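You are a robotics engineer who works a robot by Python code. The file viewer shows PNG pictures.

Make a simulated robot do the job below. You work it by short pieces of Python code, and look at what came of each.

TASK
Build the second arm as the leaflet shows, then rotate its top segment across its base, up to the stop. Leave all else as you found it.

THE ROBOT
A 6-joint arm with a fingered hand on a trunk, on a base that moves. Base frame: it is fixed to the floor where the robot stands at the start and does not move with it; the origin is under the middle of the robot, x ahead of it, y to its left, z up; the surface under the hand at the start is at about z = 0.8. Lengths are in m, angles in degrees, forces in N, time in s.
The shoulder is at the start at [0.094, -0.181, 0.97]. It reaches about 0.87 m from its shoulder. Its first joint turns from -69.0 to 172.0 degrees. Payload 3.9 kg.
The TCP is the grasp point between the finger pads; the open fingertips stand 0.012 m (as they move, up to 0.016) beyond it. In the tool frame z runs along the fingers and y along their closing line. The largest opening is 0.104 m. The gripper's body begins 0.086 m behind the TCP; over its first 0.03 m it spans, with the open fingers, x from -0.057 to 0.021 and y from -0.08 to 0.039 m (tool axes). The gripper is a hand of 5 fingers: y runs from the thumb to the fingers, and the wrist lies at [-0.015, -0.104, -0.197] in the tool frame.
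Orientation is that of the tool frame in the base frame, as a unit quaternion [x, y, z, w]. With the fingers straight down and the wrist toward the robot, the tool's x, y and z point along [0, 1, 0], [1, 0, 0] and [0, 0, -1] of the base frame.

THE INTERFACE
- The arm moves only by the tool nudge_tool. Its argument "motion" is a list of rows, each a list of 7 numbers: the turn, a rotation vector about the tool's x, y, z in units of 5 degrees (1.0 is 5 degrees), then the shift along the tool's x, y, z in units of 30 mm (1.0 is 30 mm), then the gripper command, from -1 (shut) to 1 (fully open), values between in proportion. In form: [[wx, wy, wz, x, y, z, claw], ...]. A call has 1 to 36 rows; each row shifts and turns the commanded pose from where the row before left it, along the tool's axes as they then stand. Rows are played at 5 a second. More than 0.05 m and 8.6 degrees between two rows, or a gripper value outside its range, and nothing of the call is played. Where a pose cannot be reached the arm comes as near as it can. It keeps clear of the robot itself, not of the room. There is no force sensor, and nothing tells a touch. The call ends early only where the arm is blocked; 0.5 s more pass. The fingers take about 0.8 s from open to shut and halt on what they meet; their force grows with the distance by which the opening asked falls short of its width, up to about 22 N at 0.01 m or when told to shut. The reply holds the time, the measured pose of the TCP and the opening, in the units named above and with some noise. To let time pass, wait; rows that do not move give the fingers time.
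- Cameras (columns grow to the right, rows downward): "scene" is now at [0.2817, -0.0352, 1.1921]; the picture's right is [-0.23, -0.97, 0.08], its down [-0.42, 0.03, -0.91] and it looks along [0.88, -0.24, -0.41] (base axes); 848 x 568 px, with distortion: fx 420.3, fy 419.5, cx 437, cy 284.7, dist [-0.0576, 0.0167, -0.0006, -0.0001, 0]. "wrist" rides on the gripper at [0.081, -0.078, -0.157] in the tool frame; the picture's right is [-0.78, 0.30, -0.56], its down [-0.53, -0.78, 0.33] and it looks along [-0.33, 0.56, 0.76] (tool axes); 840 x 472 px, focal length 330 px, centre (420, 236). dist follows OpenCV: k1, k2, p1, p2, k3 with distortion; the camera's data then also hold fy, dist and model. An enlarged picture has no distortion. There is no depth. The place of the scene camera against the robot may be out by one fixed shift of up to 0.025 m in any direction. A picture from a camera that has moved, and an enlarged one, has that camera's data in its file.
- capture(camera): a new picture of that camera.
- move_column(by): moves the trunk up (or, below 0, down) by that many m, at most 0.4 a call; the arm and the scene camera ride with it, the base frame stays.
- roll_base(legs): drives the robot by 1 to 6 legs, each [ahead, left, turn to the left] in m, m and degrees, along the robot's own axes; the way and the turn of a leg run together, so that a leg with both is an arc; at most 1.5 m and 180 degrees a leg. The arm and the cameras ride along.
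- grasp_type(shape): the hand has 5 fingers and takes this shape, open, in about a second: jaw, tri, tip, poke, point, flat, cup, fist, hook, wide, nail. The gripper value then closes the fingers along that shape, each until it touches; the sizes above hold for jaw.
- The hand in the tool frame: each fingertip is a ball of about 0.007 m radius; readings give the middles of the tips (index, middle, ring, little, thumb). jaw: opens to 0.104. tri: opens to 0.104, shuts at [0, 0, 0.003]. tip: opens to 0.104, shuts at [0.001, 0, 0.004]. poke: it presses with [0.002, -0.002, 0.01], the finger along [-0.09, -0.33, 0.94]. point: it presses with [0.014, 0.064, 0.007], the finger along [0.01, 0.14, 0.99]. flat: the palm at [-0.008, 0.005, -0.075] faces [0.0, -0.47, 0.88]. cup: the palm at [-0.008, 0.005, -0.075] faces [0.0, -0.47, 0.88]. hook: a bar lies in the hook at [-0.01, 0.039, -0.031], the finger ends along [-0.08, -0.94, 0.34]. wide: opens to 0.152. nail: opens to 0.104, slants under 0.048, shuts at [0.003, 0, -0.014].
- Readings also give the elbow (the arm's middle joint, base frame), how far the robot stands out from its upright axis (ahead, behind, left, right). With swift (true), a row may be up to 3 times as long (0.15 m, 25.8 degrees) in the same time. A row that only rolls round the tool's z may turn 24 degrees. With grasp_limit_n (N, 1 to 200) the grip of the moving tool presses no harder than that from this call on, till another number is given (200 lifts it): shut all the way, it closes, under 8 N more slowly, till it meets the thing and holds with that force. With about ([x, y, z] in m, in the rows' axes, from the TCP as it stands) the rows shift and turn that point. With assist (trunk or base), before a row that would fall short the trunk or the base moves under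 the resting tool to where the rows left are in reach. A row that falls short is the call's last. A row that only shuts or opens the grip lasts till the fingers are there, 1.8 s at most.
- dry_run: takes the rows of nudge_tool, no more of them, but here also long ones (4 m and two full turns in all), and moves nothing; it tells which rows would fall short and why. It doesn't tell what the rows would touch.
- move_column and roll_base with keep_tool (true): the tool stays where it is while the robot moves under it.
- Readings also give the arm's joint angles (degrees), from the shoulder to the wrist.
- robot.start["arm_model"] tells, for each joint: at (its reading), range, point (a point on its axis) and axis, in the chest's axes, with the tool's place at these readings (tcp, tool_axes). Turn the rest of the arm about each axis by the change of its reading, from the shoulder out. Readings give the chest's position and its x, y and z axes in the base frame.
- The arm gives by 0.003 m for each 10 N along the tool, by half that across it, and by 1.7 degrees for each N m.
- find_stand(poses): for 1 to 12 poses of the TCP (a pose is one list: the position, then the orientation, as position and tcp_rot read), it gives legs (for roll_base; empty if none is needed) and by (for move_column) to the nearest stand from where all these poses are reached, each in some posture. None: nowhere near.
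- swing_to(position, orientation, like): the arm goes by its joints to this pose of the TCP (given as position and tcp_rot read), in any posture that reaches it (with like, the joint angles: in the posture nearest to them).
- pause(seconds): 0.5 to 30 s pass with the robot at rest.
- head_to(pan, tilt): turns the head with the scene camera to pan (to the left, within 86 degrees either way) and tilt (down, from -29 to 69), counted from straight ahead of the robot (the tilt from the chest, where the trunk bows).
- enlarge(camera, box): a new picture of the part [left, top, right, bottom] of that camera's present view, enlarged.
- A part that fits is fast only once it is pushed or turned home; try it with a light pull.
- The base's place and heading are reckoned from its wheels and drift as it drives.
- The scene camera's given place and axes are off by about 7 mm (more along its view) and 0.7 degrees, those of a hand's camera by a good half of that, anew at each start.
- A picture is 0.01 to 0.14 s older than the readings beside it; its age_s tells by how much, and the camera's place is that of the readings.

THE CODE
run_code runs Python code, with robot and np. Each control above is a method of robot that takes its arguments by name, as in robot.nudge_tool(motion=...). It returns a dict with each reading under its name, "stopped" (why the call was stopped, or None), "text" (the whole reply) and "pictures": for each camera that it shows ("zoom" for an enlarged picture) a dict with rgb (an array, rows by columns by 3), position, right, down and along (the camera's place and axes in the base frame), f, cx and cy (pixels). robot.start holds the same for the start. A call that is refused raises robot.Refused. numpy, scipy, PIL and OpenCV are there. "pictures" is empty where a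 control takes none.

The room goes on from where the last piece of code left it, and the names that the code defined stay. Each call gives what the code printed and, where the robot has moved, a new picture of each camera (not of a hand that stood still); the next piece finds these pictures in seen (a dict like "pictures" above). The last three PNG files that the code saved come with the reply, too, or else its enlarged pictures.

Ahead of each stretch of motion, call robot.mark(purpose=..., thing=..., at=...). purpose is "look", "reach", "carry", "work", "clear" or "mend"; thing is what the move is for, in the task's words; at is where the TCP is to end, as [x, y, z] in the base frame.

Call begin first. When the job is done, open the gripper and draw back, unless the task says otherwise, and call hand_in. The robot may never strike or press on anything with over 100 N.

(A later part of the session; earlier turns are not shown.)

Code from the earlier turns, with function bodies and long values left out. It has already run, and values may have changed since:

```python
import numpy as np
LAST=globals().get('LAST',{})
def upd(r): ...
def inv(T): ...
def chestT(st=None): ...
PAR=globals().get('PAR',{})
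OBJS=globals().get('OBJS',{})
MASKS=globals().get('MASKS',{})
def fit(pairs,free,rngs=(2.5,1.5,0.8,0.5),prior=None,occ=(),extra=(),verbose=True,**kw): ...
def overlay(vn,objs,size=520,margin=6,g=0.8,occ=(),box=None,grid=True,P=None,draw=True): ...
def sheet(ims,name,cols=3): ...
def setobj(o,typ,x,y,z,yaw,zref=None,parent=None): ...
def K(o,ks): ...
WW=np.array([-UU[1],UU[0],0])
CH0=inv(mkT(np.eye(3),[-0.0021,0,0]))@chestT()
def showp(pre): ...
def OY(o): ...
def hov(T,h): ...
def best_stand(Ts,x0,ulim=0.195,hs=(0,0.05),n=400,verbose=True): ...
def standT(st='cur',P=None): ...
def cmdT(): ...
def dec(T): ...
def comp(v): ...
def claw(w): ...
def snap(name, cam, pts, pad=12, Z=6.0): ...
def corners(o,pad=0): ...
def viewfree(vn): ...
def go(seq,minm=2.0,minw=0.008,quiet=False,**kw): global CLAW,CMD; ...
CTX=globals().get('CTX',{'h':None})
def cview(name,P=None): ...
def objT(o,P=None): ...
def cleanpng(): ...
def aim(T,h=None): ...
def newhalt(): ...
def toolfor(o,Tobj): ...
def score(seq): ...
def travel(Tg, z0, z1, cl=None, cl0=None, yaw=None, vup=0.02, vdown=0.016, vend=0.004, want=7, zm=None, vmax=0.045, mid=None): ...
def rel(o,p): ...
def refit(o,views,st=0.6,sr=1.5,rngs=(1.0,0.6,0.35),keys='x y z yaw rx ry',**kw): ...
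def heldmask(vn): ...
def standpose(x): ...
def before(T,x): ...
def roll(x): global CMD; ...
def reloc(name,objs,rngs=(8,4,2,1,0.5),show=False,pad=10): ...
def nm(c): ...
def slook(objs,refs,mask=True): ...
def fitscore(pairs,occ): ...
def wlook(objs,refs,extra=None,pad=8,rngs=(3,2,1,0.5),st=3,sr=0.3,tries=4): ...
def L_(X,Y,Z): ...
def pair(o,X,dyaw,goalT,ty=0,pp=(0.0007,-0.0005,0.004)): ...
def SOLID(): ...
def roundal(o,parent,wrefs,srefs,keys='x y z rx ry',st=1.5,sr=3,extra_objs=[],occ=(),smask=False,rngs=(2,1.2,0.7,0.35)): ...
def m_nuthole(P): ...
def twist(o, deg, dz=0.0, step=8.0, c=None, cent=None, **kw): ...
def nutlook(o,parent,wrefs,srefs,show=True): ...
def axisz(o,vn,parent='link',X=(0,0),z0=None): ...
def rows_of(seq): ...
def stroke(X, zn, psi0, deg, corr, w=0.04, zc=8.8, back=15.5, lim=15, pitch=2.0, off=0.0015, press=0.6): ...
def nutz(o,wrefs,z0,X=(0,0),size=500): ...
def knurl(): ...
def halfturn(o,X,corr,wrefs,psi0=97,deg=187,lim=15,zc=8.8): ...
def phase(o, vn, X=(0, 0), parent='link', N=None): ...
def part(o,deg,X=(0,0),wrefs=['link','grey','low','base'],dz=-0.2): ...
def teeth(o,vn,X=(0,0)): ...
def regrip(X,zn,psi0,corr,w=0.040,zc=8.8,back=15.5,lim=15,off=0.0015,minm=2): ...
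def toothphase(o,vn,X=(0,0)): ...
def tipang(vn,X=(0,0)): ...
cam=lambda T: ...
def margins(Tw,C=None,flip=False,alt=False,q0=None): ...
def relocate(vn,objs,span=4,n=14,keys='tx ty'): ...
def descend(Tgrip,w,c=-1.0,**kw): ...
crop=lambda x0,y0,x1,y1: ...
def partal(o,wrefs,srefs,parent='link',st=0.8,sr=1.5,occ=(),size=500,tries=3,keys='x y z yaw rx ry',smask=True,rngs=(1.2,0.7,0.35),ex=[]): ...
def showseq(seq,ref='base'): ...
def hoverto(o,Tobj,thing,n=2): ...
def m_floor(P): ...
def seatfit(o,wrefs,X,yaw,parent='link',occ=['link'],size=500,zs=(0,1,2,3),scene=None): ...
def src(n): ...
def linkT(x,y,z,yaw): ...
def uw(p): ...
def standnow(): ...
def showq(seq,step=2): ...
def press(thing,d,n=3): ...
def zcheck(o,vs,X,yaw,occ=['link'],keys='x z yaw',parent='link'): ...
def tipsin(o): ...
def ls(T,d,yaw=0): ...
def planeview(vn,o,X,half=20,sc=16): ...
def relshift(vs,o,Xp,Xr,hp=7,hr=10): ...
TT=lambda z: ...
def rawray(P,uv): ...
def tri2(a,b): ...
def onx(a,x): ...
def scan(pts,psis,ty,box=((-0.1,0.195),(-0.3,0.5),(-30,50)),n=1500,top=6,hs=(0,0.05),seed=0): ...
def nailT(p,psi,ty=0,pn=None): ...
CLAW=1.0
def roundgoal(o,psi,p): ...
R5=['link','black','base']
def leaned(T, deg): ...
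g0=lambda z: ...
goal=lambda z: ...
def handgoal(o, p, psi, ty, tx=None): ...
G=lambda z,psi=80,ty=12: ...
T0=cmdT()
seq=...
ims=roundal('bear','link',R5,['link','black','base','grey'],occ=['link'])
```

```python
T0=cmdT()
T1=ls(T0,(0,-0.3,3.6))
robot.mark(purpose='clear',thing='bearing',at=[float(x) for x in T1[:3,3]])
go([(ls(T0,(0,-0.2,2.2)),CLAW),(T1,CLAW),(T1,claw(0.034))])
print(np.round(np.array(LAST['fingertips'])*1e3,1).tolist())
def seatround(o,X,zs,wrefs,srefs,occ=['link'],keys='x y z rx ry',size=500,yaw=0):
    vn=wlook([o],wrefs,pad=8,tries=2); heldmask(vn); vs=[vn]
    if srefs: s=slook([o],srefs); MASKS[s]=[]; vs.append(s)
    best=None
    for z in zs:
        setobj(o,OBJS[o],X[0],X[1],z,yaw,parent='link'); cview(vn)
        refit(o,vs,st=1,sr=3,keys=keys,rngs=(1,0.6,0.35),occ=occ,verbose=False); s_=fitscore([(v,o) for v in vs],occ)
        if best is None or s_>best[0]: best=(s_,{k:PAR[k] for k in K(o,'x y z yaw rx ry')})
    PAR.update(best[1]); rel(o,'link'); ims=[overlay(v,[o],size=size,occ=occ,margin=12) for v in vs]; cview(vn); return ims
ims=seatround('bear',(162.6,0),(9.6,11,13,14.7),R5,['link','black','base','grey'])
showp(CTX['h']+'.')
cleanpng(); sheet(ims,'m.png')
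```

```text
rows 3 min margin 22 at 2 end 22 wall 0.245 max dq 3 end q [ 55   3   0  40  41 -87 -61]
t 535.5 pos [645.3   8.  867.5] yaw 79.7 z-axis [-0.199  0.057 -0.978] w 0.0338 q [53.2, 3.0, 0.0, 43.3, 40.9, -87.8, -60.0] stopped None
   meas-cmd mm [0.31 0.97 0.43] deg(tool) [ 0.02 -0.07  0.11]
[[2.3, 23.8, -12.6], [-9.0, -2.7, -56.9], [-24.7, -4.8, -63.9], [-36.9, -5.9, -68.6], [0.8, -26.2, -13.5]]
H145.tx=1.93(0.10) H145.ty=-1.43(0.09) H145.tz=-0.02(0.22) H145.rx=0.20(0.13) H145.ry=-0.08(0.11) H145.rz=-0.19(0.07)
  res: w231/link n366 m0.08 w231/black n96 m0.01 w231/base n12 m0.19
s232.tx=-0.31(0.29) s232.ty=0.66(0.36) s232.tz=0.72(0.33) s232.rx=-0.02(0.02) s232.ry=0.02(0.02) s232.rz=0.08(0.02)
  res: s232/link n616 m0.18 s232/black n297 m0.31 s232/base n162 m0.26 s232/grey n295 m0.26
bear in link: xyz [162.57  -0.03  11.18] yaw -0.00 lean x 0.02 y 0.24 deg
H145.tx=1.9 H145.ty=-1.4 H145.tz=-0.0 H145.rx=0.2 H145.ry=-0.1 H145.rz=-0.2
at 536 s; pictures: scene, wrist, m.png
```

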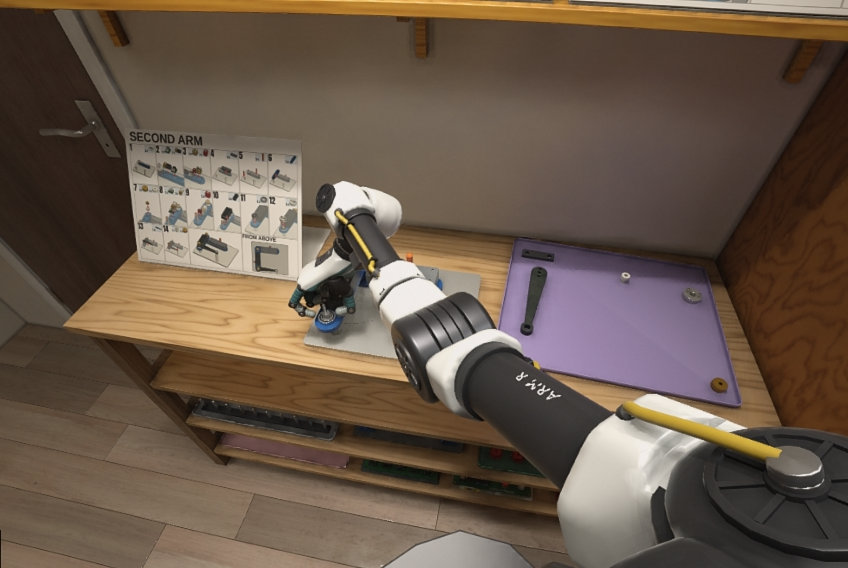

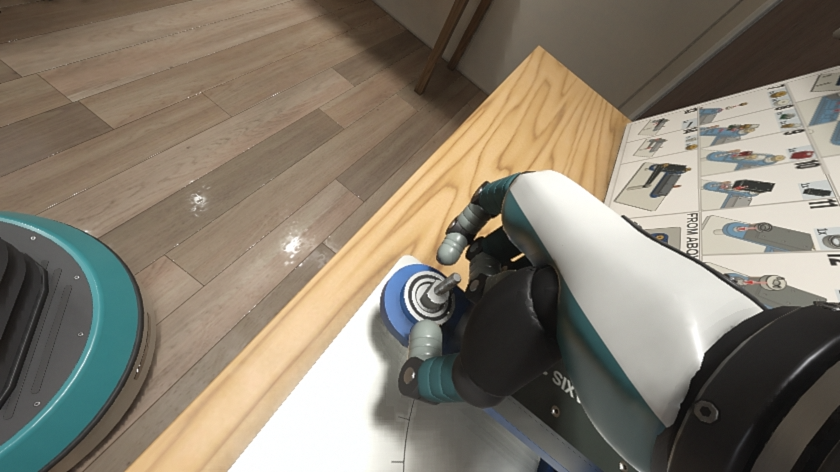

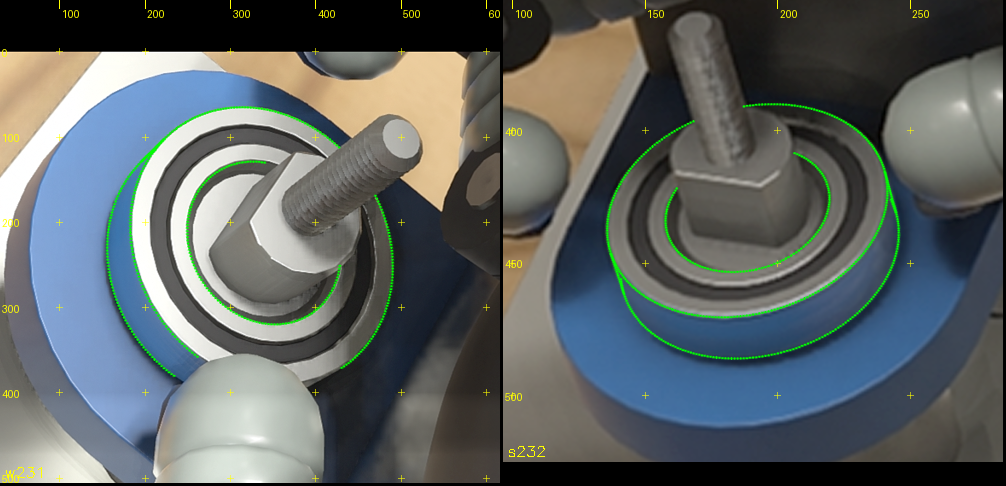

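```python
pn=(0.0018,-0.0012,-0.002)
NT=lambda z,ty=5:aim(nailT(L_(162.57,0,z),80,ty,pn))
seq=[(NT(20,9),claw(0.034)),(NT(22.5,6),claw(0.034)),(NT(22.5),claw(0.020)),(NT(20.5),claw(0.020)),(NT(18.5),claw(0.020)),(NT(16.5),claw(0.020)),(NT(14.5),claw(0.020))]
showseq(seq,'link')
robot.mark(purpose='work',thing='bearing',at=[float(x) for x in NT(10)[:3,3]])
go(seq,grasp_limit_n=200)
print(np.round(np.array(LAST['fingertips'])*1e3,1).tolist())
ims=seatround('bear',(162.6,0),(9.6,11),R5,['link','black','base','grey'])
showp(CTX['h']+'.'); tipsin('bear')
cleanpng(); sheet(ims,'m.png')
```

```text
[164, -2, 18]80 [164, -2, 20]80 [164, -2, 20]80 [164, -2, 18]80 [164, -2, 16]80 [164, -2, 14]80 [164, -2, 12]80
rows 7 min margin 20 at 5 end 20 wall 0.253 max dq 7 end q [ 48   2   0  52  36 -87 -61]
t 537.1 pos [647.6   7.6 864. ] yaw 80.1 z-axis [-0.089  0.01  -0.996] w 0.0193 q [47.9, 1.5, 0.0, 53.5, 35.7, -87.2, -60.1] stopped None
   meas-cmd mm [-0.02  1.22 -0.21] deg(tool) [0.12 0.1  0.05]
[[3.5, 15.1, -14.2], [-9.0, -3.7, -48.2], [-25.1, -8.2, -56.0], [-36.3, -9.1, -62.7], [1.9, -17.6, -16.0]]
H146.tx=1.98(0.11) H146.ty=-1.50(0.09) H146.tz=-0.67(0.22) H146.rx=0.20(0.12) H146.ry=-0.03(0.10) H146.rz=-0.16(0.07)
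  res: w233/link n318 m0.10 w233/black n120 m0.06 w233/base n16 m0.08
s234.tx=-0.28(0.29) s234.ty=0.73(0.36) s234.tz=0.75(0.31) s234.rx=-0.03(0.02) s234.ry=0.02(0.02) s234.rz=0.09(0.02)
  res: s234/link n586 m0.19 s234/black n226 m0.36 s234/base n184 m0.23 s234/grey n364 m0.11
bear in link: xyz [162.68  -0.08  11.18] yaw 0.00 lean x -0.28 y 0.40 deg
H146.tx=2.0 H146.ty=-1.5 H146.tz=-0.7 H146.rx=0.2 H146.ry=-0.0 H146.rz=-0.2
[[5.0, -15.5, 14.8], [-14.9, -1.9, 47.8], [-5.7, 15.5, 16.8]]
at 537 s; pictures: scene, wrist, m.png
```

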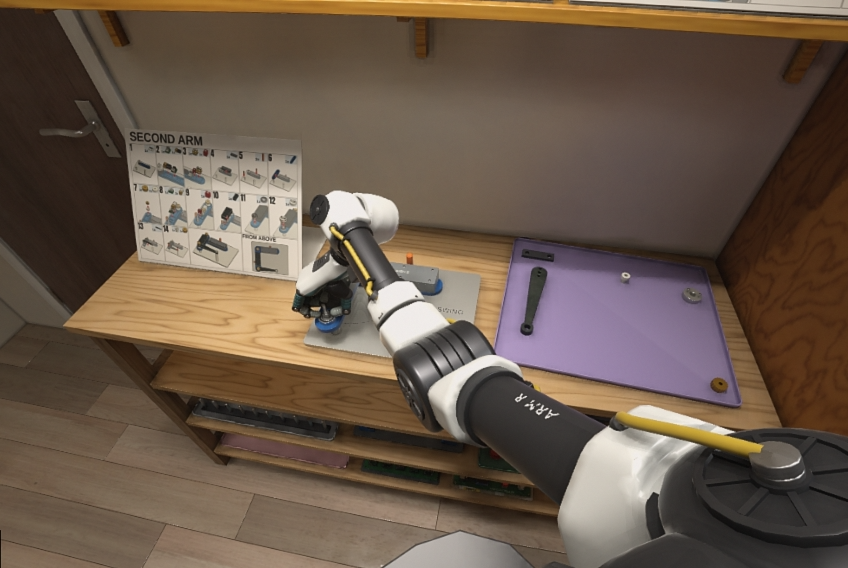

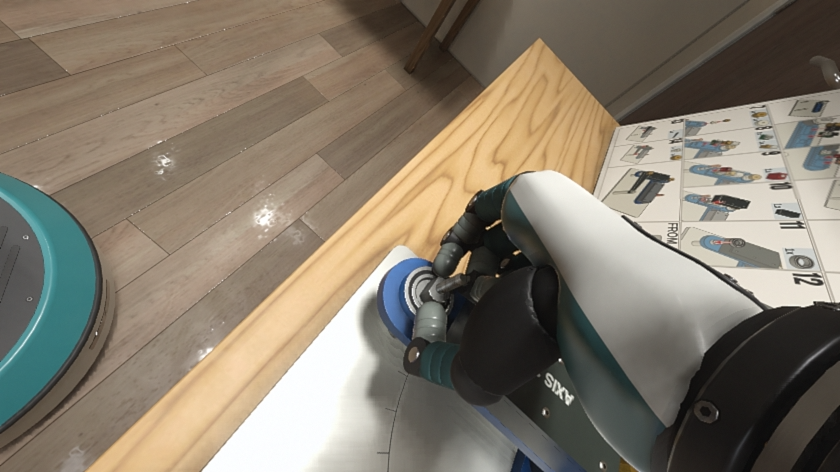

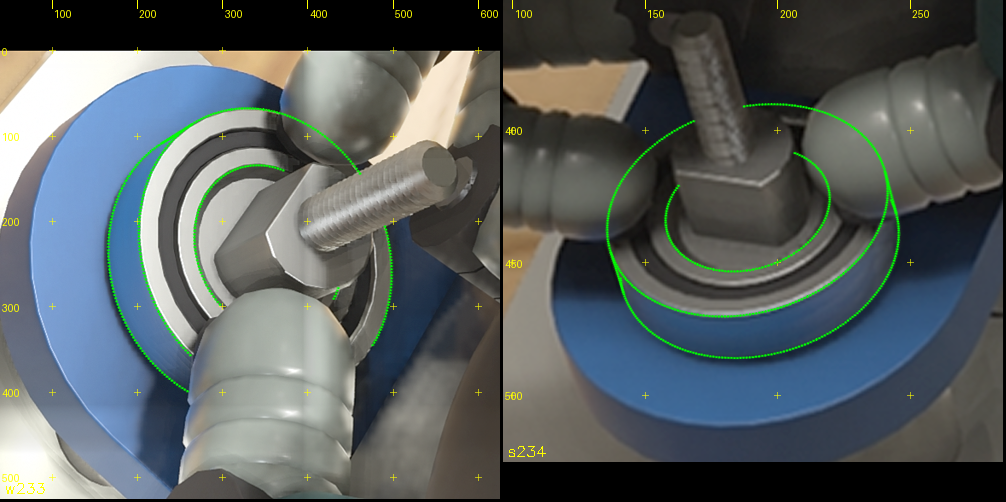

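```python
TP=lambda z,psi=76:aim(nailT(L_(162.57,0,z),psi,0,(0.0007,-0.0005,0.0035)))
T0=cmdT(); Tu=TP(35)
robot.mark(purpose='work',thing='bearing',at=[float(x) for x in TP(20)[:3,3]])
a_=dec(T0); g_=dec(Tu)
m1=a_.copy(); m1[2]+=0.007; m2=a_.copy(); m2[2]+=0.018; m2[3:]=(a_[3:]*2+g_[3:])/3
go([(comp(m1),claw(0.03)),(comp(m2),claw(0.05)),(Tu,claw(0.07))])
upd(robot.grasp_type(shape='tip')); CLAW=1.0
go([(TP(35),claw(0.06)),(TP(34),claw(0.03)),(TP(33),claw(0.0175)),(TP(31),claw(0.0175)),(TP(28.5),claw(0.0175))])
print(np.round(np.array(LAST['fingertips'])*1e3,1).tolist())
ims=seatround('bear',(162.6,0),(11,),R5,['link','black','base','grey'])
showp(CTX['h']+'.'); tipsin('bear')
cleanpng(); sheet(ims,'m.png')
```

```text
rows 3 min margin 19 at 2 end 19 wall 0.266 max dq 8 end q [ 43   1   0  68  32 -88 -54]
t 538.4 pos [647.5   6.5 890.8] yaw 76.0 z-axis [-0.    -0.002 -1.   ] w 0.0701 q [42.2, 0.2, 0.0, 68.5, 30.9, -88.8, -54.0] stopped None
   meas-cmd mm [ 0.94  0.63 -0.22] deg(tool) [-0.09  0.    0.18]
rows 5 min margin 19 at 4 end 19 wall 0.290 max dq 1 end q [ 42   1   0  67  32 -88 -55]
t 541.4 pos [645.5   6.3 884.9] yaw 76.0 z-axis [ 0.002 -0.002 -1.   ] w 0.0179 q [41.9, 0.2, 0.0, 67.9, 31.0, -88.0, -54.5] stopped None
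   meas-cmd mm [-1.06  0.42  0.38] deg(tool) [-0.1  -0.11  0.18]
[[1.4, 14.8, 3.9], [-8.8, -4.1, -48.4], [-24.9, -6.7, -55.5], [-36.5, -8.1, -62.3], [0.6, -16.4, 1.9]]
H147.tx=1.56(0.12) H147.ty=-1.45(0.08) H147.tz=-0.69(0.24) H147.rx=0.17(0.10) H147.ry=-0.20(0.09) H147.rz=-0.35(0.05)
  res: w235/link n413 m0.08 w235/black n262 m0.04 w235/base n5 m0.14
s236.tx=-0.30(0.28) s236.ty=0.59(0.36) s236.tz=0.73(0.30) s236.rx=-0.03(0.02) s236.ry=0.01(0.02) s236.rz=0.08(0.02)
  res: s236/link n697 m0.21 s236/black n275 m0.29 s236/base n212 m0.27 s236/grey n449 m0.13
bear in link: xyz [162.71  -0.04  11.18] yaw 0.00 lean x -0.39 y 0.17 deg
H147.tx=1.6 H147.ty=-1.5 H147.tz=-0.7 H147.rx=0.2 H147.ry=-0.2 H147.rz=-0.4
[[4.2, -14.7, 16.8], [-9.2, 1.6, 69.3], [-2.9, 15.7, 19.0]]
at 541 s; pictures: scene, wrist, m.png
```

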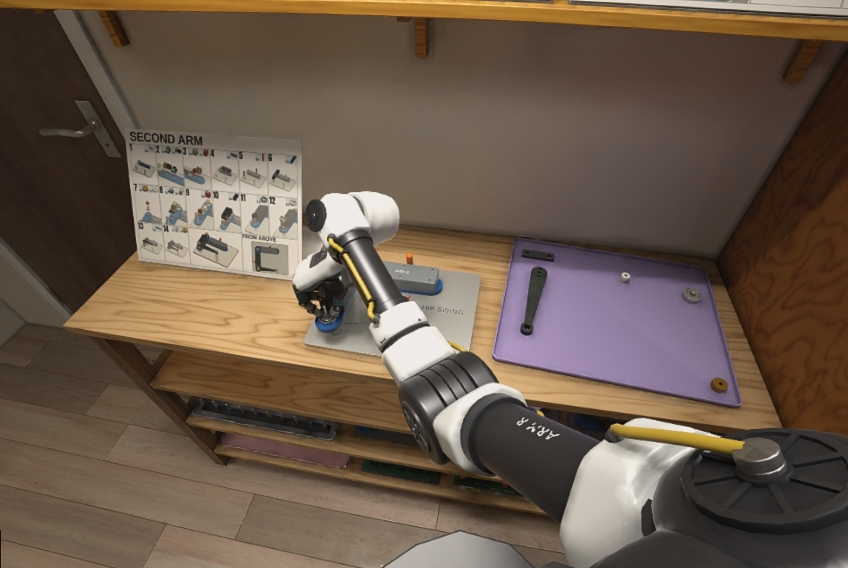

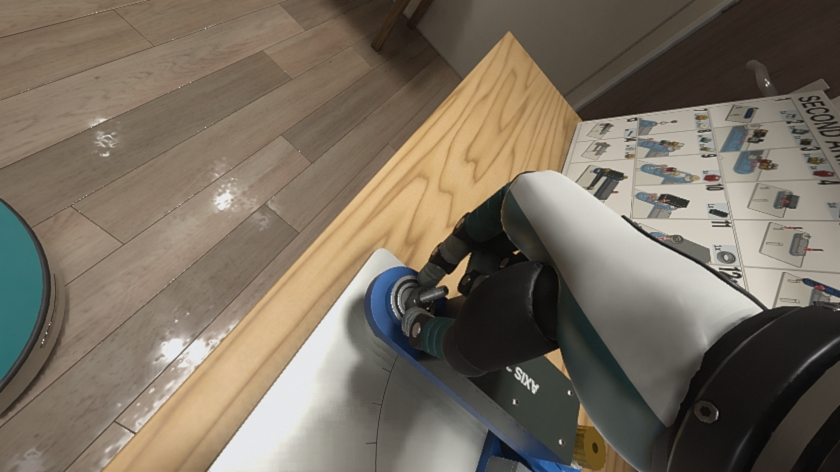

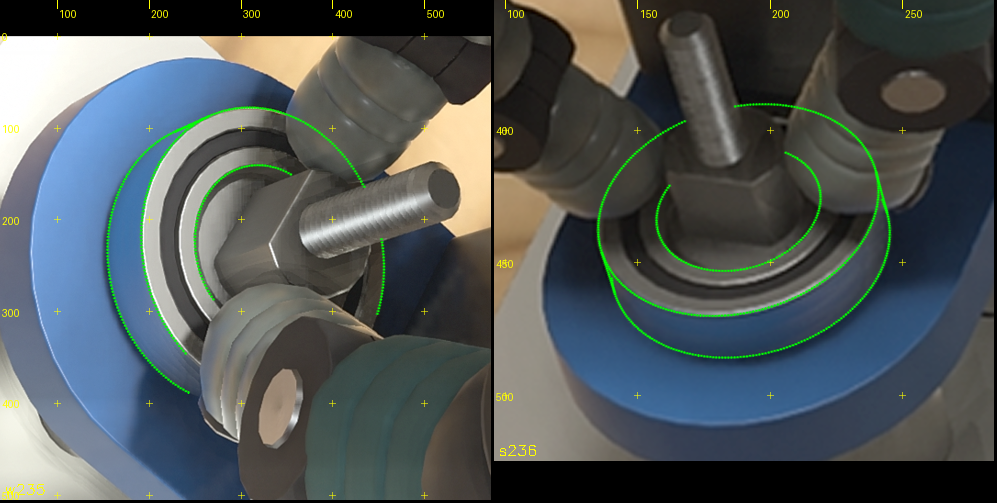

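```python
T0=cmdT()
seq=[(ls(T0,(-0.5,-0.4,-z)),CLAW) for z in (2,4,6.2,8.6,11,11)]
robot.mark(purpose='work',thing='bearing',at=[float(x) for x in seq[-1][0][:3,3]])
go(seq)
print(np.round(np.array(LAST['fingertips'])*1e3,1).tolist())
ims=seatround('bear',(162.6,0),(9.6,11),R5,['link','black','base','grey'])
showp(CTX['h']+'.'); tipsin('bear')
cleanpng(); sheet(ims,'m.png')
```

```text
rows 6 min margin 19 at 5 end 19 wall 0.289 max dq 2 end q [ 42   1   0  65  32 -86 -56]
t 542.8 pos [647.7   7.9 880.3] yaw 76.0 z-axis [ 0.006 -0.001 -1.   ] w 0.015 q [42.2, 0.2, 0.0, 66.3, 31.1, -86.6, -55.3] stopped None
   meas-cmd mm [0.51 1.89 6.78] deg(tool) [-0.24 -0.32  0.18]
[[0.5, 14.9, 3.7], [-8.8, -4.1, -48.4], [-24.9, -6.7, -55.5], [-36.5, -8.1, -62.3], [-0.7, -16.3, 3.3]]
H148.tx=2.23(0.12) H148.ty=-1.14(0.08) H148.tz=6.24(0.23) H148.rx=0.30(0.10) H148.ry=-0.38(0.09) H148.rz=-0.36(0.05)
  res: w237/link n434 m0.09 w237/black n244 m0.03 w237/base n11 m0.11
s238.tx=-0.01(0.28) s238.ty=0.58(0.36) s238.tz=0.67(0.30) s238.rx=-0.04(0.02) s238.ry=0.01(0.02) s238.rz=0.09(0.02)
  res: s238/link n702 m0.21 s238/black n246 m0.27 s238/base n209 m0.28 s238/grey n451 m0.13
bear in link: xyz [162.72   0.05  10.14] yaw -0.00 lean x 0.29 y 0.62 deg
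H148.tx=2.2 H148.ty=-1.1 H148.tz=6.2 H148.rx=0.3 H148.ry=-0.4 H148.rz=-0.4
[[2.1, -16.2, 14.0], [-10.8, 0.2, 66.2], [-5.4, 14.1, 14.6]]
at 543 s; pictures: scene, wrist, m.png
```

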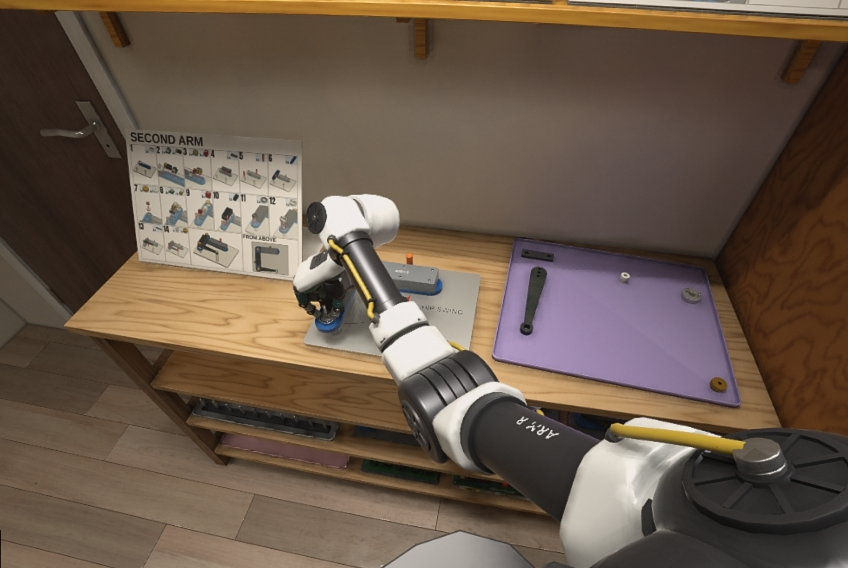

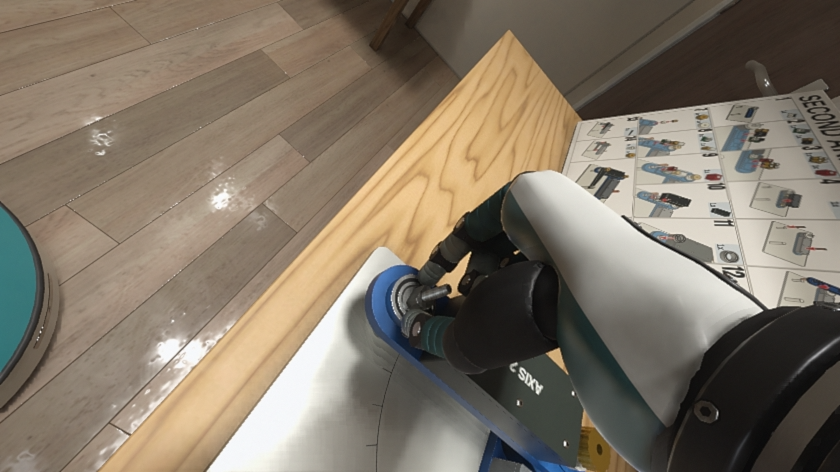

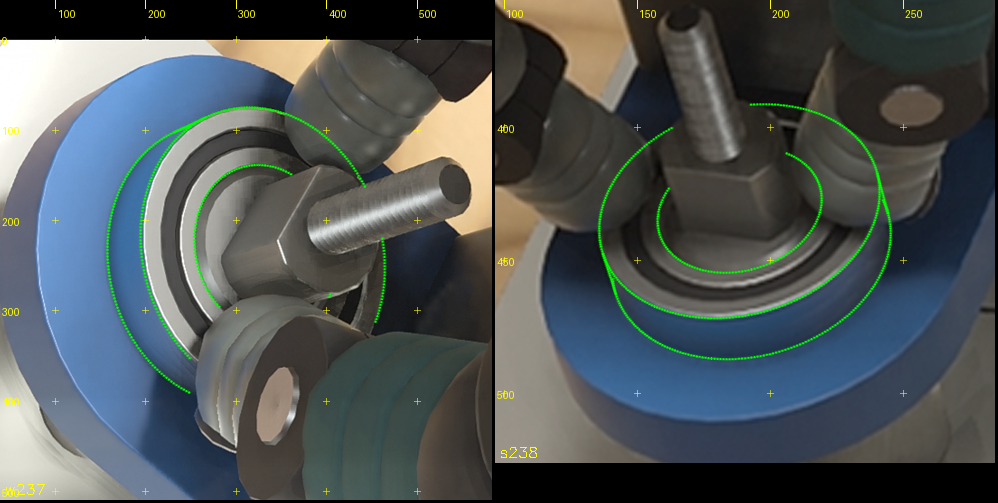

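```python
def zround(o,vs,X,z0s,occ=['link'],yaw=0):
    for v in vs:
        cview(v); out=[]
        for z0 in z0s:
            setobj('chk',OBJS[o],X[0],X[1],z0,yaw,parent='link')
            fit([(v,'chk')],['chk.z'],rngs=(0.8,0.5,0.3),occ=occ,verbose=False); out.append('%.2f(%.0f)'%(PAR['chk.z'],fitscore([(v,'chk')],occ)))
        print(v,out)
zround('bear',['w231','w235','w237','s232','s236','s238'],(162.6,0),(9.4,10,10.6,11.2))
cview('w237'); setobj('chk','bear',162.6,0,9.57,0,parent='link')
ims=[overlay('w237',['chk','link'],size=800,occ=['link'],margin=10) if False else overlay('w237',['chk'],size=750,occ=['link'],margin=6),overlay('s238',['chk'],size=750,occ=['link'],margin=6)]
cleanpng(); sheet(ims,'m.png'); cview('w237')
```

```text
w231 ['11.21(87)', '11.21(87)', '11.21(87)', '11.21(87)']
w235 ['10.10(28)', '11.16(62)', '11.17(61)', '11.17(61)']
w237 ['9.93(65)', '9.93(65)', '9.93(65)', '9.93(65)']
s232 ['8.61(37)', '11.19(111)', '11.19(111)', '11.19(111)']
s236 ['8.55(34)', '9.55(47)', '11.17(73)', '11.17(73)']
s238 ['9.76(77)', '9.76(77)', '9.76(77)', '10.58(40)']
at 543 s; pictures: m.png
```

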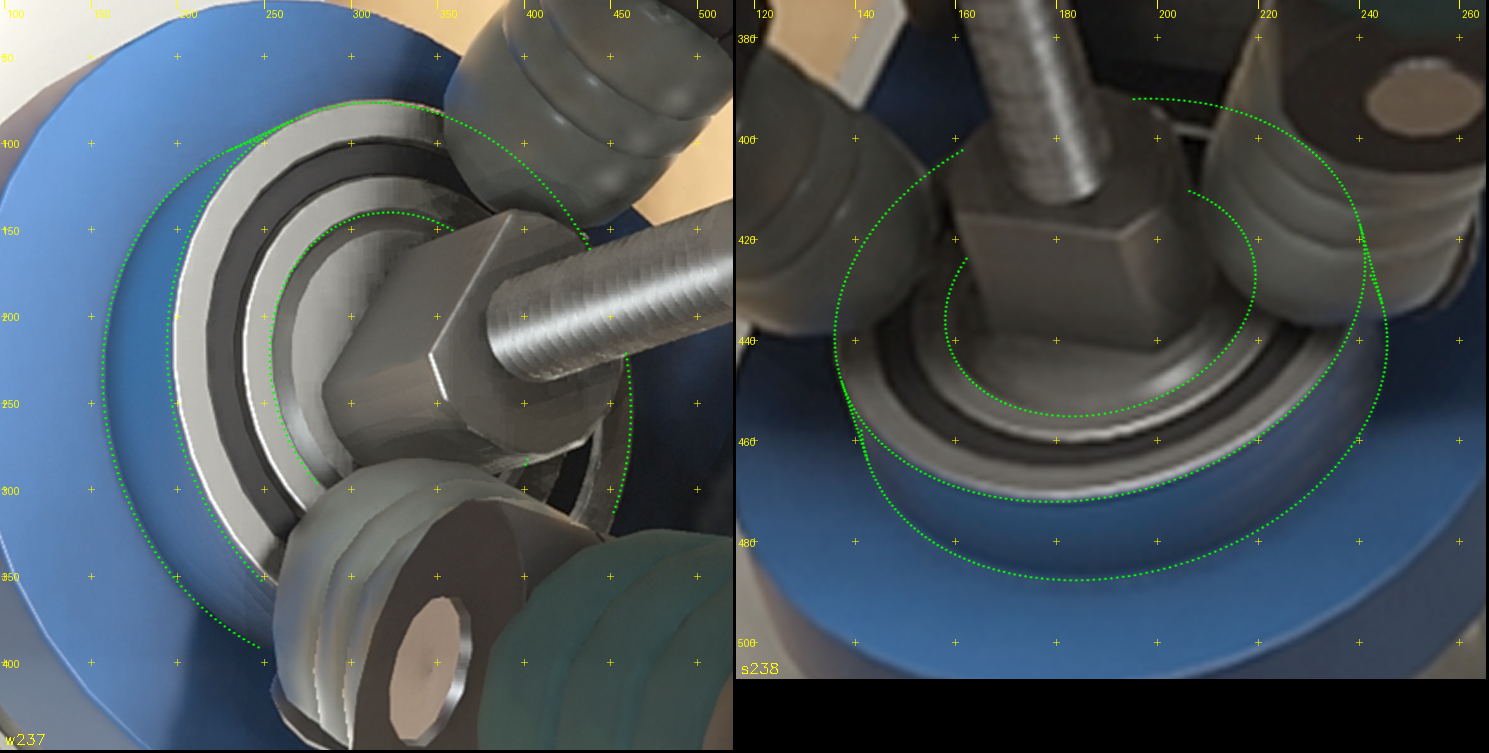

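```python
press('bearing',2.5,2)
vn=wlook(['bear'],R5,pad=8,tries=2); heldmask(vn); s=slook(['bear'],['link','black','base','grey']); MASKS[s]=[]
zround('bear',[vn,s],(162.6,0),(9.5,10.1)); cview(vn); showp(CTX['h']+'.')
```

```text
rows 3 min margin 19 at 1 end 19 wall 0.289 max dq 3 end q [ 43   1   0  63  32 -85 -57]
t 543.5 pos [648.    8.3 879.9] yaw 76.0 z-axis [ 0.006  0.001 -1.   ] w 0.0176 q [42.3, 0.2, 0.0, 66.0, 31.1, -86.4, -55.4] stopped None
   meas-cmd mm [0.81 2.29 8.88] deg(tool) [-0.36 -0.31  0.18]
H149.tx=2.24(0.12) H149.ty=-1.27(0.08) H149.tz=8.30(0.23) H149.rx=0.26(0.09) H149.ry=-0.42(0.08) H149.rz=-0.14(0.05)
  res: w239/link n430 m0.09 w239/black n249 m0.03 w239/base n20 m0.05
s240.tx=0.49(0.27) s240.ty=0.16(0.34) s240.tz=-0.19(0.30) s240.rx=-0.03(0.02) s240.ry=0.00(0.02) s240.rz=0.02(0.02)
  res: s240/link n697 m0.16 s240/black n261 m0.26 s240/base n214 m0.15 s240/grey n459 m0.13
w239 ['9.94(65)', '9.94(65)']
s240 ['9.89(79)', '9.89(79)']
H149.tx=2.2 H149.ty=-1.3 H149.tz=8.3 H149.rx=0.3 H149.ry=-0.4 H149.rz=-0.1
at 544 s; pictures: scene, wrist, 3513_zoom.png, 3514_zoom.png, 3515_zoom.png
```

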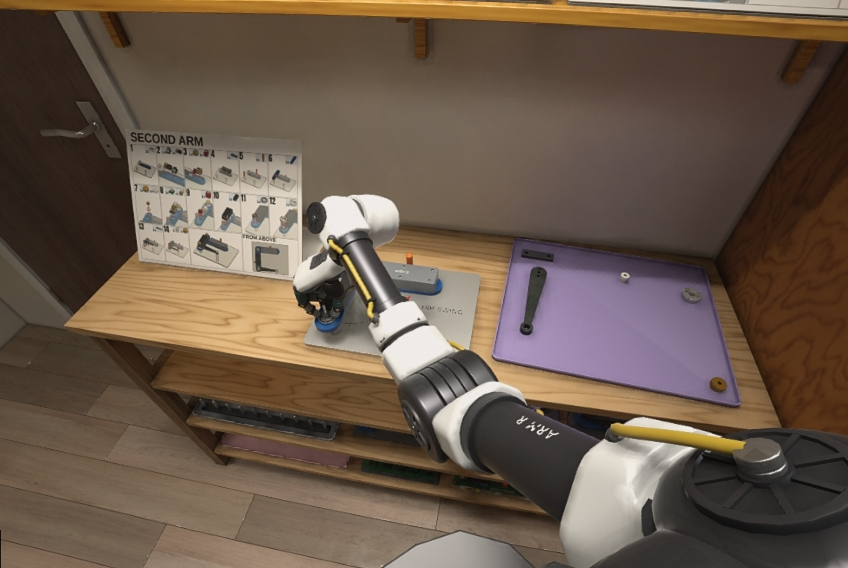

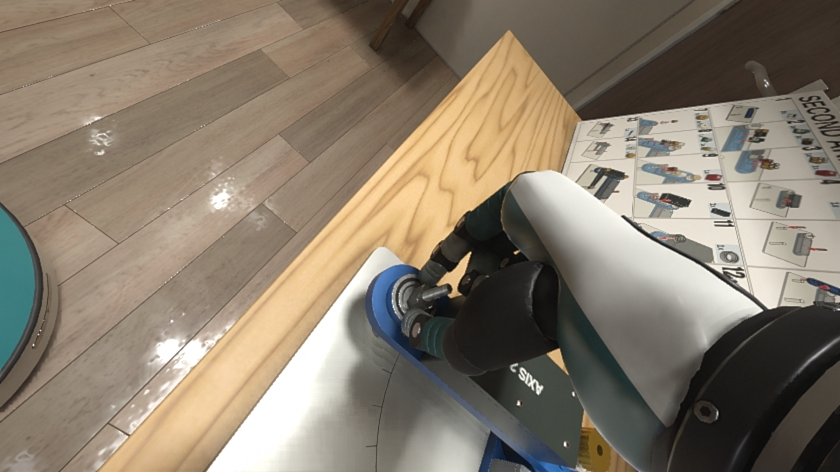

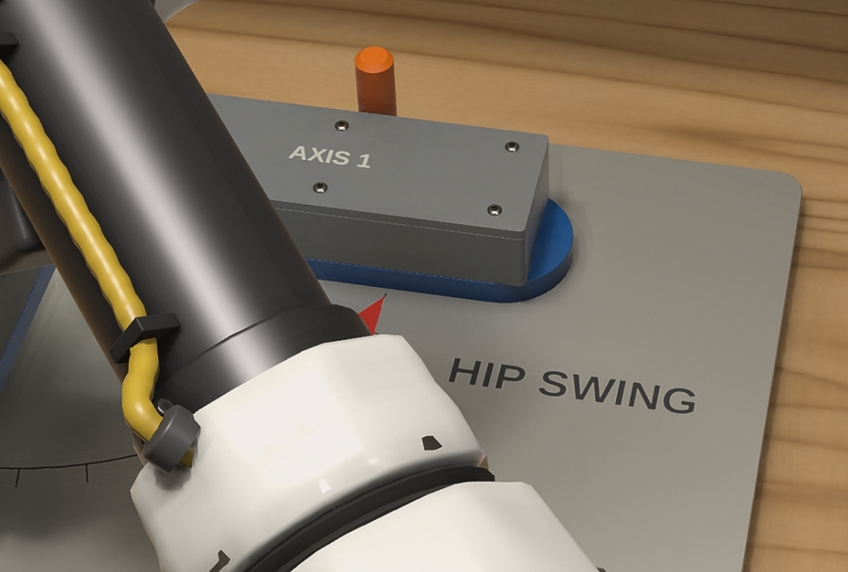

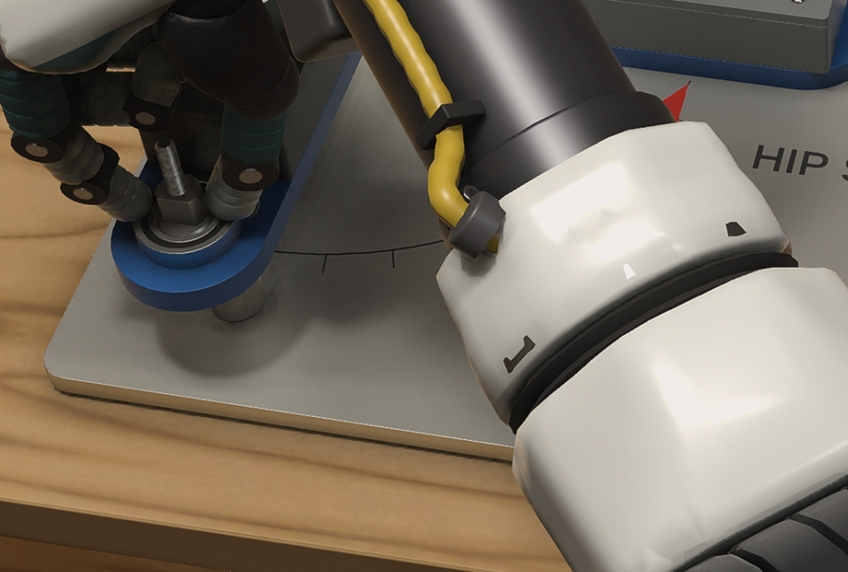

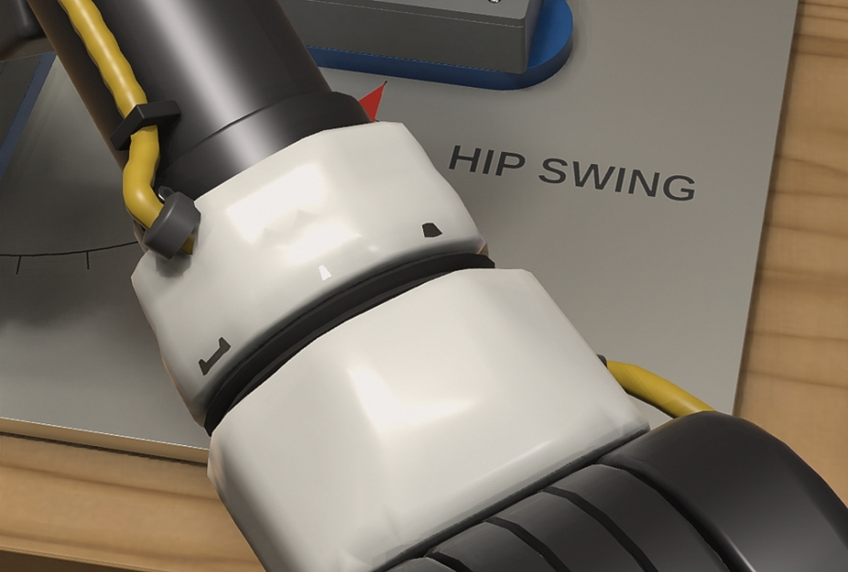

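```python
setobj('bear','bear',162.6,0,9.9,0,parent='link')
Gh=linkT(162.57,0,17.4,0)
for ps in (-122,-128,-135,-145):
    Ph=pair('hub',(0,0,9),ps-OY('hub'),Gh); print([round(dec(T)[3]) for T in Ph],end=' ')
    x=best_stand(Ph,(0.11,-0.08,22),hs=(0,0.045),n=300)
Ga=linkT(162.57,0,29.1,90)
for X_ in (35,50):
  for dy in (90,-90):
    Pa=pair('arm',(X_,0,9),dy,Ga); print(X_,[round(dec(T)[3]) for T in Pa],end=' ')
    x=best_stand(Pa,(0.1,0.25,10) if dy==90 else (0.15,-0.15,40),hs=(0,0.04),n=300)
```

```text
[-122, 86] [ 0.103 -0.159 29.687] [17. 18.]
[-128, 80] [ 0.112 -0.176 31.521] [15. 18.]
[-135, 73] [ 0.124 -0.148 30.261] [14. 16.]
[-145, 63] [ 0.125 -0.229 37.39 ] [11. 17.]
35 [-123, -26] [ 0.103  0.223 15.255] [18. 16.]
35 [57, 154] [ 0.195 -0.174 32.484] [ 9. -1.]
50 [-123, -26] [ 0.096  0.23  11.848] [19. 17.]
50 [57, 154] [ 0.195 -0.152 22.818] [40. -2.]
at 544 s; pictures: none, as the robot has not moved
```

```python
Ph=pair('hub',(0,0,9),-124-OY('hub'),Gh)
xs=best_stand(Ph,(0.103,-0.159,29.7),hs=(0,0.045),n=200)
Th=hov(Ph[0],0.045); Tb=before(Th,xs); print(dec(Th).round(3),dec(Tb).round(3),uw(Tb[:3,3]),margins(np.array([Tb]),standT()@chestT())[1:3])
x0=standnow(); print(x0)
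for t in np.linspace(0,1,5):
    x=x0+(xs-x0)*t; T=standpose(x)@inv(standpose(xs))@Th; print(uw(T[:3,3]),(inv(objT('base'))@T)[:3,3].round(3),margins(np.array([T]),standpose(x)@CH0)[1:3])
seq=travel(Tb,0.935,0.875,cl=claw(0.055),cl0=claw(0.024),yaw=-135,want=13,zm=0.91)
showseq(seq); print(score(seq)); print(len(seq),robot.dry_run(motion=rows_of(seq[:36]))['text'][:150])
```

```text
[ 0.103 -0.169 30.616] [17. 19.]
[   0.552   -0.745    0.862 -124.       0.       0.   ] [   0.415   -0.695    0.862 -137.677    0.       0.   ] [ 0.67  -0.454  0.862] (array([16.8518]), array([0.0226]))
[ 0.0421 -0.0213 16.9384]
[ 0.67  -0.454  0.862] [ 0.73  -0.073  0.052] (array([16.8073]), array([0.0226]))
[ 0.71  -0.453  0.862] [ 0.728 -0.033  0.052] (array([16.8073]), array([0.0235]))
[ 0.748 -0.45   0.862] [0.725 0.004 0.052] (array([16.8073]), array([0.026]))
[ 0.783 -0.446  0.862] [0.721 0.04  0.052] (array([16.8073]), array([0.03]))
[ 0.816 -0.441  0.862] [0.716 0.072 0.052] (array([16.8073]), array([0.0352]))
bend [0.07  0.051 0.    4.876]
[-3, -164, 76]76 [-3, -164, 96]76 [-1, -163, 115]75 [12, -159, 124]71 [31, -154, 122]64 [54, -147, 120]56 [76, -140, 118]48 [99, -133, 116]40 [121, -127, 114]32 [144, -120, 112]24 [166, -113, 111]17 [188, -106, 109]9 [211, -100, 107]1 [233, -93, 105]-7 [256, -86, 103]-15 [279, -80, 101]-23 [306, -77, 99]-31 [338, -77, 96]-39 [369, -76, 94]-47 [400, -76, 91]-54 [431, -76, 89]-62 [463, -76, 86]-70 [494, -75, 84]-78 [525, -75, 81]-86 [557, -75, 79]-94 [588, -74, 76]-102 [619, -74, 74]-110 [650, -74, 71]-118 [679, -74, 69]-125 [701, -73, 67]-130 [719, -73, 66]-135 [730, -73, 60]-138 [730, -73, 52]-138
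(np.float64(13.991174424306989), np.float64(0.022590491498611594), np.float64(8.835001630919862))
33 every row is in reach
fingertips at the last pose, as now bent (base frame): [[0.401, -0.711, 0.857], [0.409, -0.692, 0.909], [0.4, -0.678, 0.917], [0
at 544 s; pictures: scene, wrist
```

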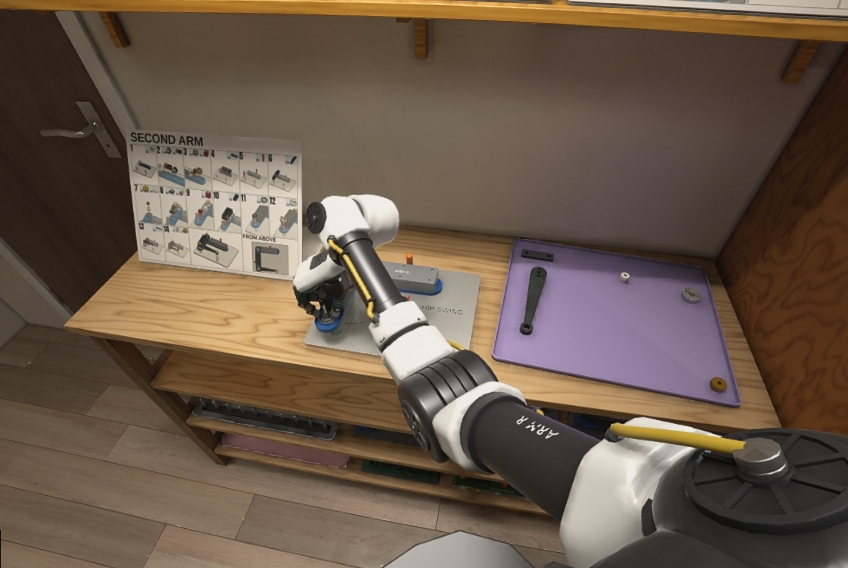

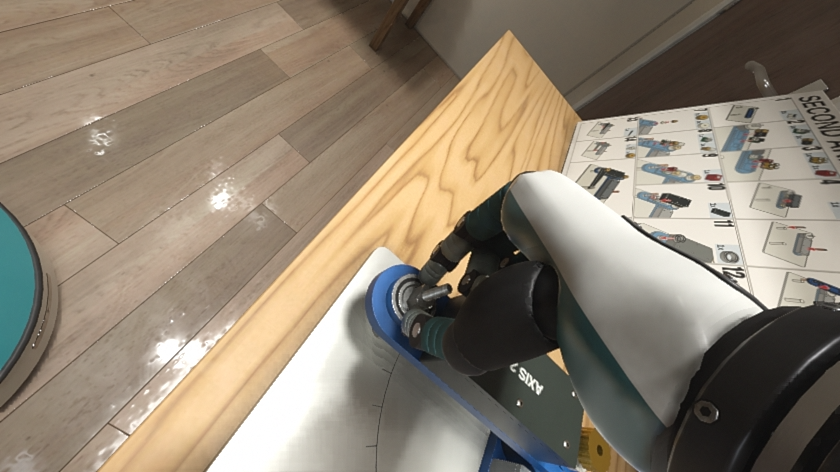

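```python
print({k:v for k,v in LAST.items() if 'out' in k or 'stand' in k})
Th=hov(Ph[0],0.045); Th[:3,3]+=0.012*WW; Tb=before(Th,xs)
seq=travel(Tb,0.935,0.875,cl=claw(0.055),cl0=claw(0.024),yaw=-135,want=13,zm=0.91)
print(score(seq))
robot.mark(purpose='reach',thing='hub with two pins',at=[float(x) for x in Ph[0][:3,3]])
go(seq)
s=nm('s'); newhalt(); snap(s,'scene',np.vstack([corners(o) for o in ['link','base']]),pad=8); pr=viewfree(s); pr={k:(0,0.5 if '.t' in k else 0.05) for k in pr}
fit([(s,o) for o in ['base','grey','low','link','black']],list(pr)+['link.yaw'],prior=pr,rngs=(1.5,0.8,0.5),occ=SOLID()+['black'])
zround('bear',[s],(162.6,0),(9.5,10.1,11.2))
cleanpng(); sheet([overlay(s,['bear'],size=600,occ=['link'],margin=25)],'m.png')
```

```text
{'stands out': [0.67, 0.308, 0.287, 0.285], 'out of reach, approached as far as the arm can': "row 3 (row 3: the arm can't take that pose from this posture; short by 0.021 m and 7.0 degrees)", "joints allow a turn about the tool's z of": [60.0, -30.0]}
bend [ 0.029  0.021  0.    -5.511]
(np.float64(14.364737257347652), np.float64(0.034250197036548864), np.float64(9.035953388458438))
rows 33 min margin 14 at 26 end 16 wall 0.034 max dq 9 end q [  5  59   0  56  32 -99 126]
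t 550.7 pos [ 421.8 -688.1  860.5] yaw -137.4 z-axis [-0.002  0.001 -1.   ] w 0.0532 q [-1.2, 62.3, 0.0, 62.3, 37.6, -99.8, 130.5] stopped None
   meas-cmd mm [-0.19 -2.13 -1.51] deg(tool) [-0.05 -0.1  -0.27]
s241.tx=0.60(0.21) s241.ty=0.04(0.29) s241.tz=-0.53(0.28) s241.rx=-0.01(0.02) s241.ry=-0.01(0.02) s241.rz=-0.04(0.01) link.yaw=-90.22(0.02)
  res: s241/base n410 m0.08 s241/grey n563 m0.11 s241/low n195 m0.09 s241/link n538 m0.15 s241/black n511 m0.14
s241 ['9.76(99)', '9.76(99)', '9.76(99)']
at 551 s; pictures: scene, wrist, m.png
```

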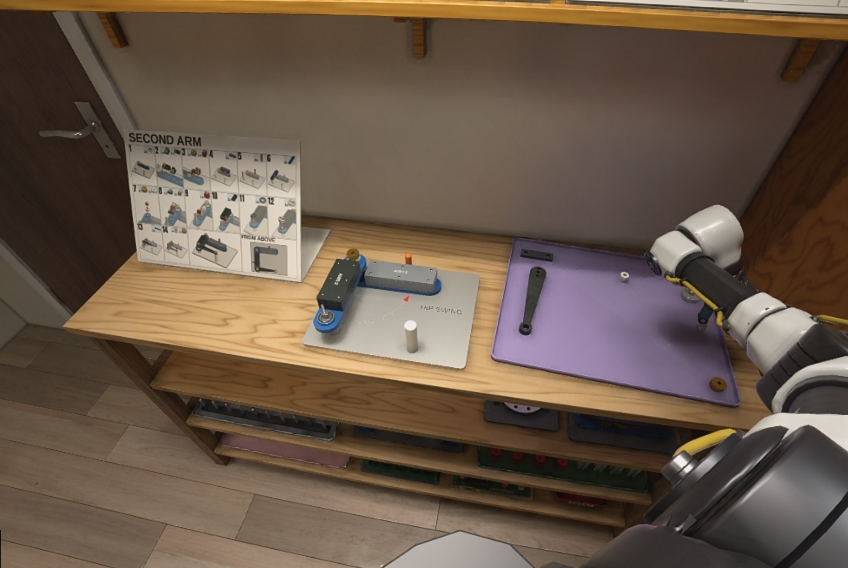

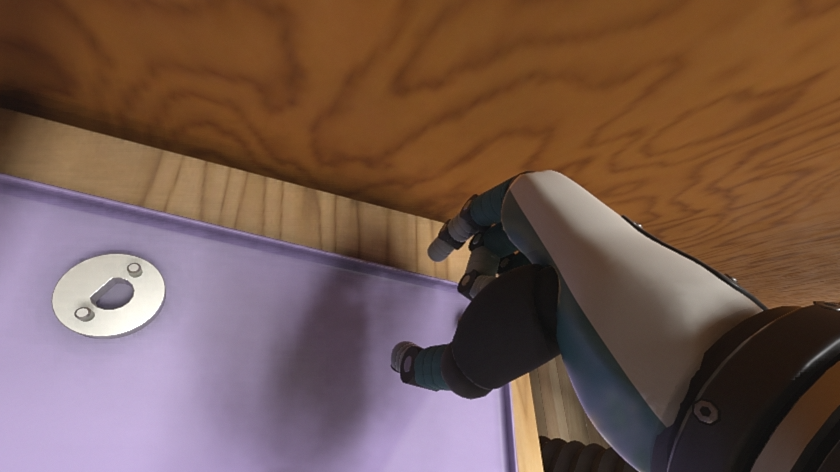

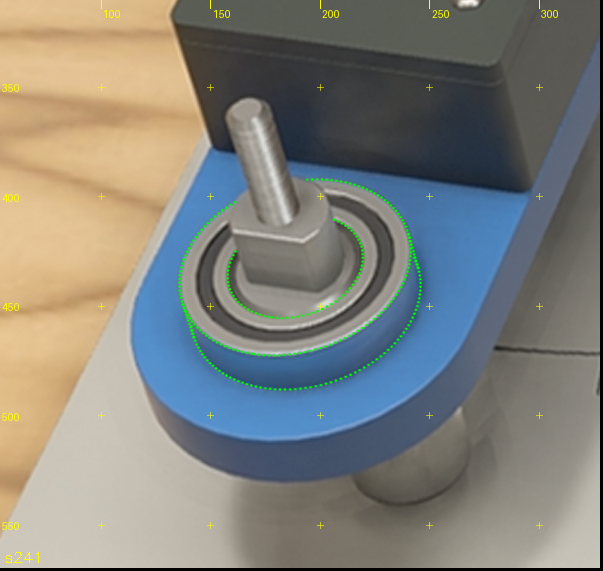

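```python
roll(xs)
s=nm('s'); reloc(s,['base','low','grey','pin2','link','black'])
vn=wlook(['hub'],['hub','bush'],st=4)
cleanpng(); sheet([overlay(vn,['hub'],size=600,margin=25)],'m.png')
```

```text
leg [-0.071 -0.144 13.677] asked [ 0.021 -0.201] 30.4 got [0.0249, -0.1972, 29.8] None
getcmd n 60 rms 0.42 vs tracked mm [-0.57  1.98  0.17] deg [ 0.04  0.06 -0.05] reading-cmd [ 0.57 -1.98 -0.17]
t 553.1 pos [ 553.8 -737.1  861.3] yaw -124.8 z-axis [-0.002  0.001 -1.   ] w 0.0532 q [-0.4, 62.0, 0.0, 61.7, 37.2, -100.1, 130.5] stopped None
S11.tx=-0.78(0.05) S11.ty=9.10(0.03) S11.rz=0.50(0.01)
  res: s242/base n435 m0.17 s242/low n208 m0.13 s242/grey n573 m0.15 s242/pin2 n150 m0.10 s242/link n580 m0.16 s242/black n508 m0.19
H151.tx=1.89(0.36) H151.ty=-4.51(0.22) H151.tz=-0.97(0.58) H151.rx=0.02(0.26) H151.ry=0.04(0.26) H151.rz=0.01(0.25)
  res: w243/hub n254 m0.07
at 553 s; pictures: scene, wrist, m.png
```

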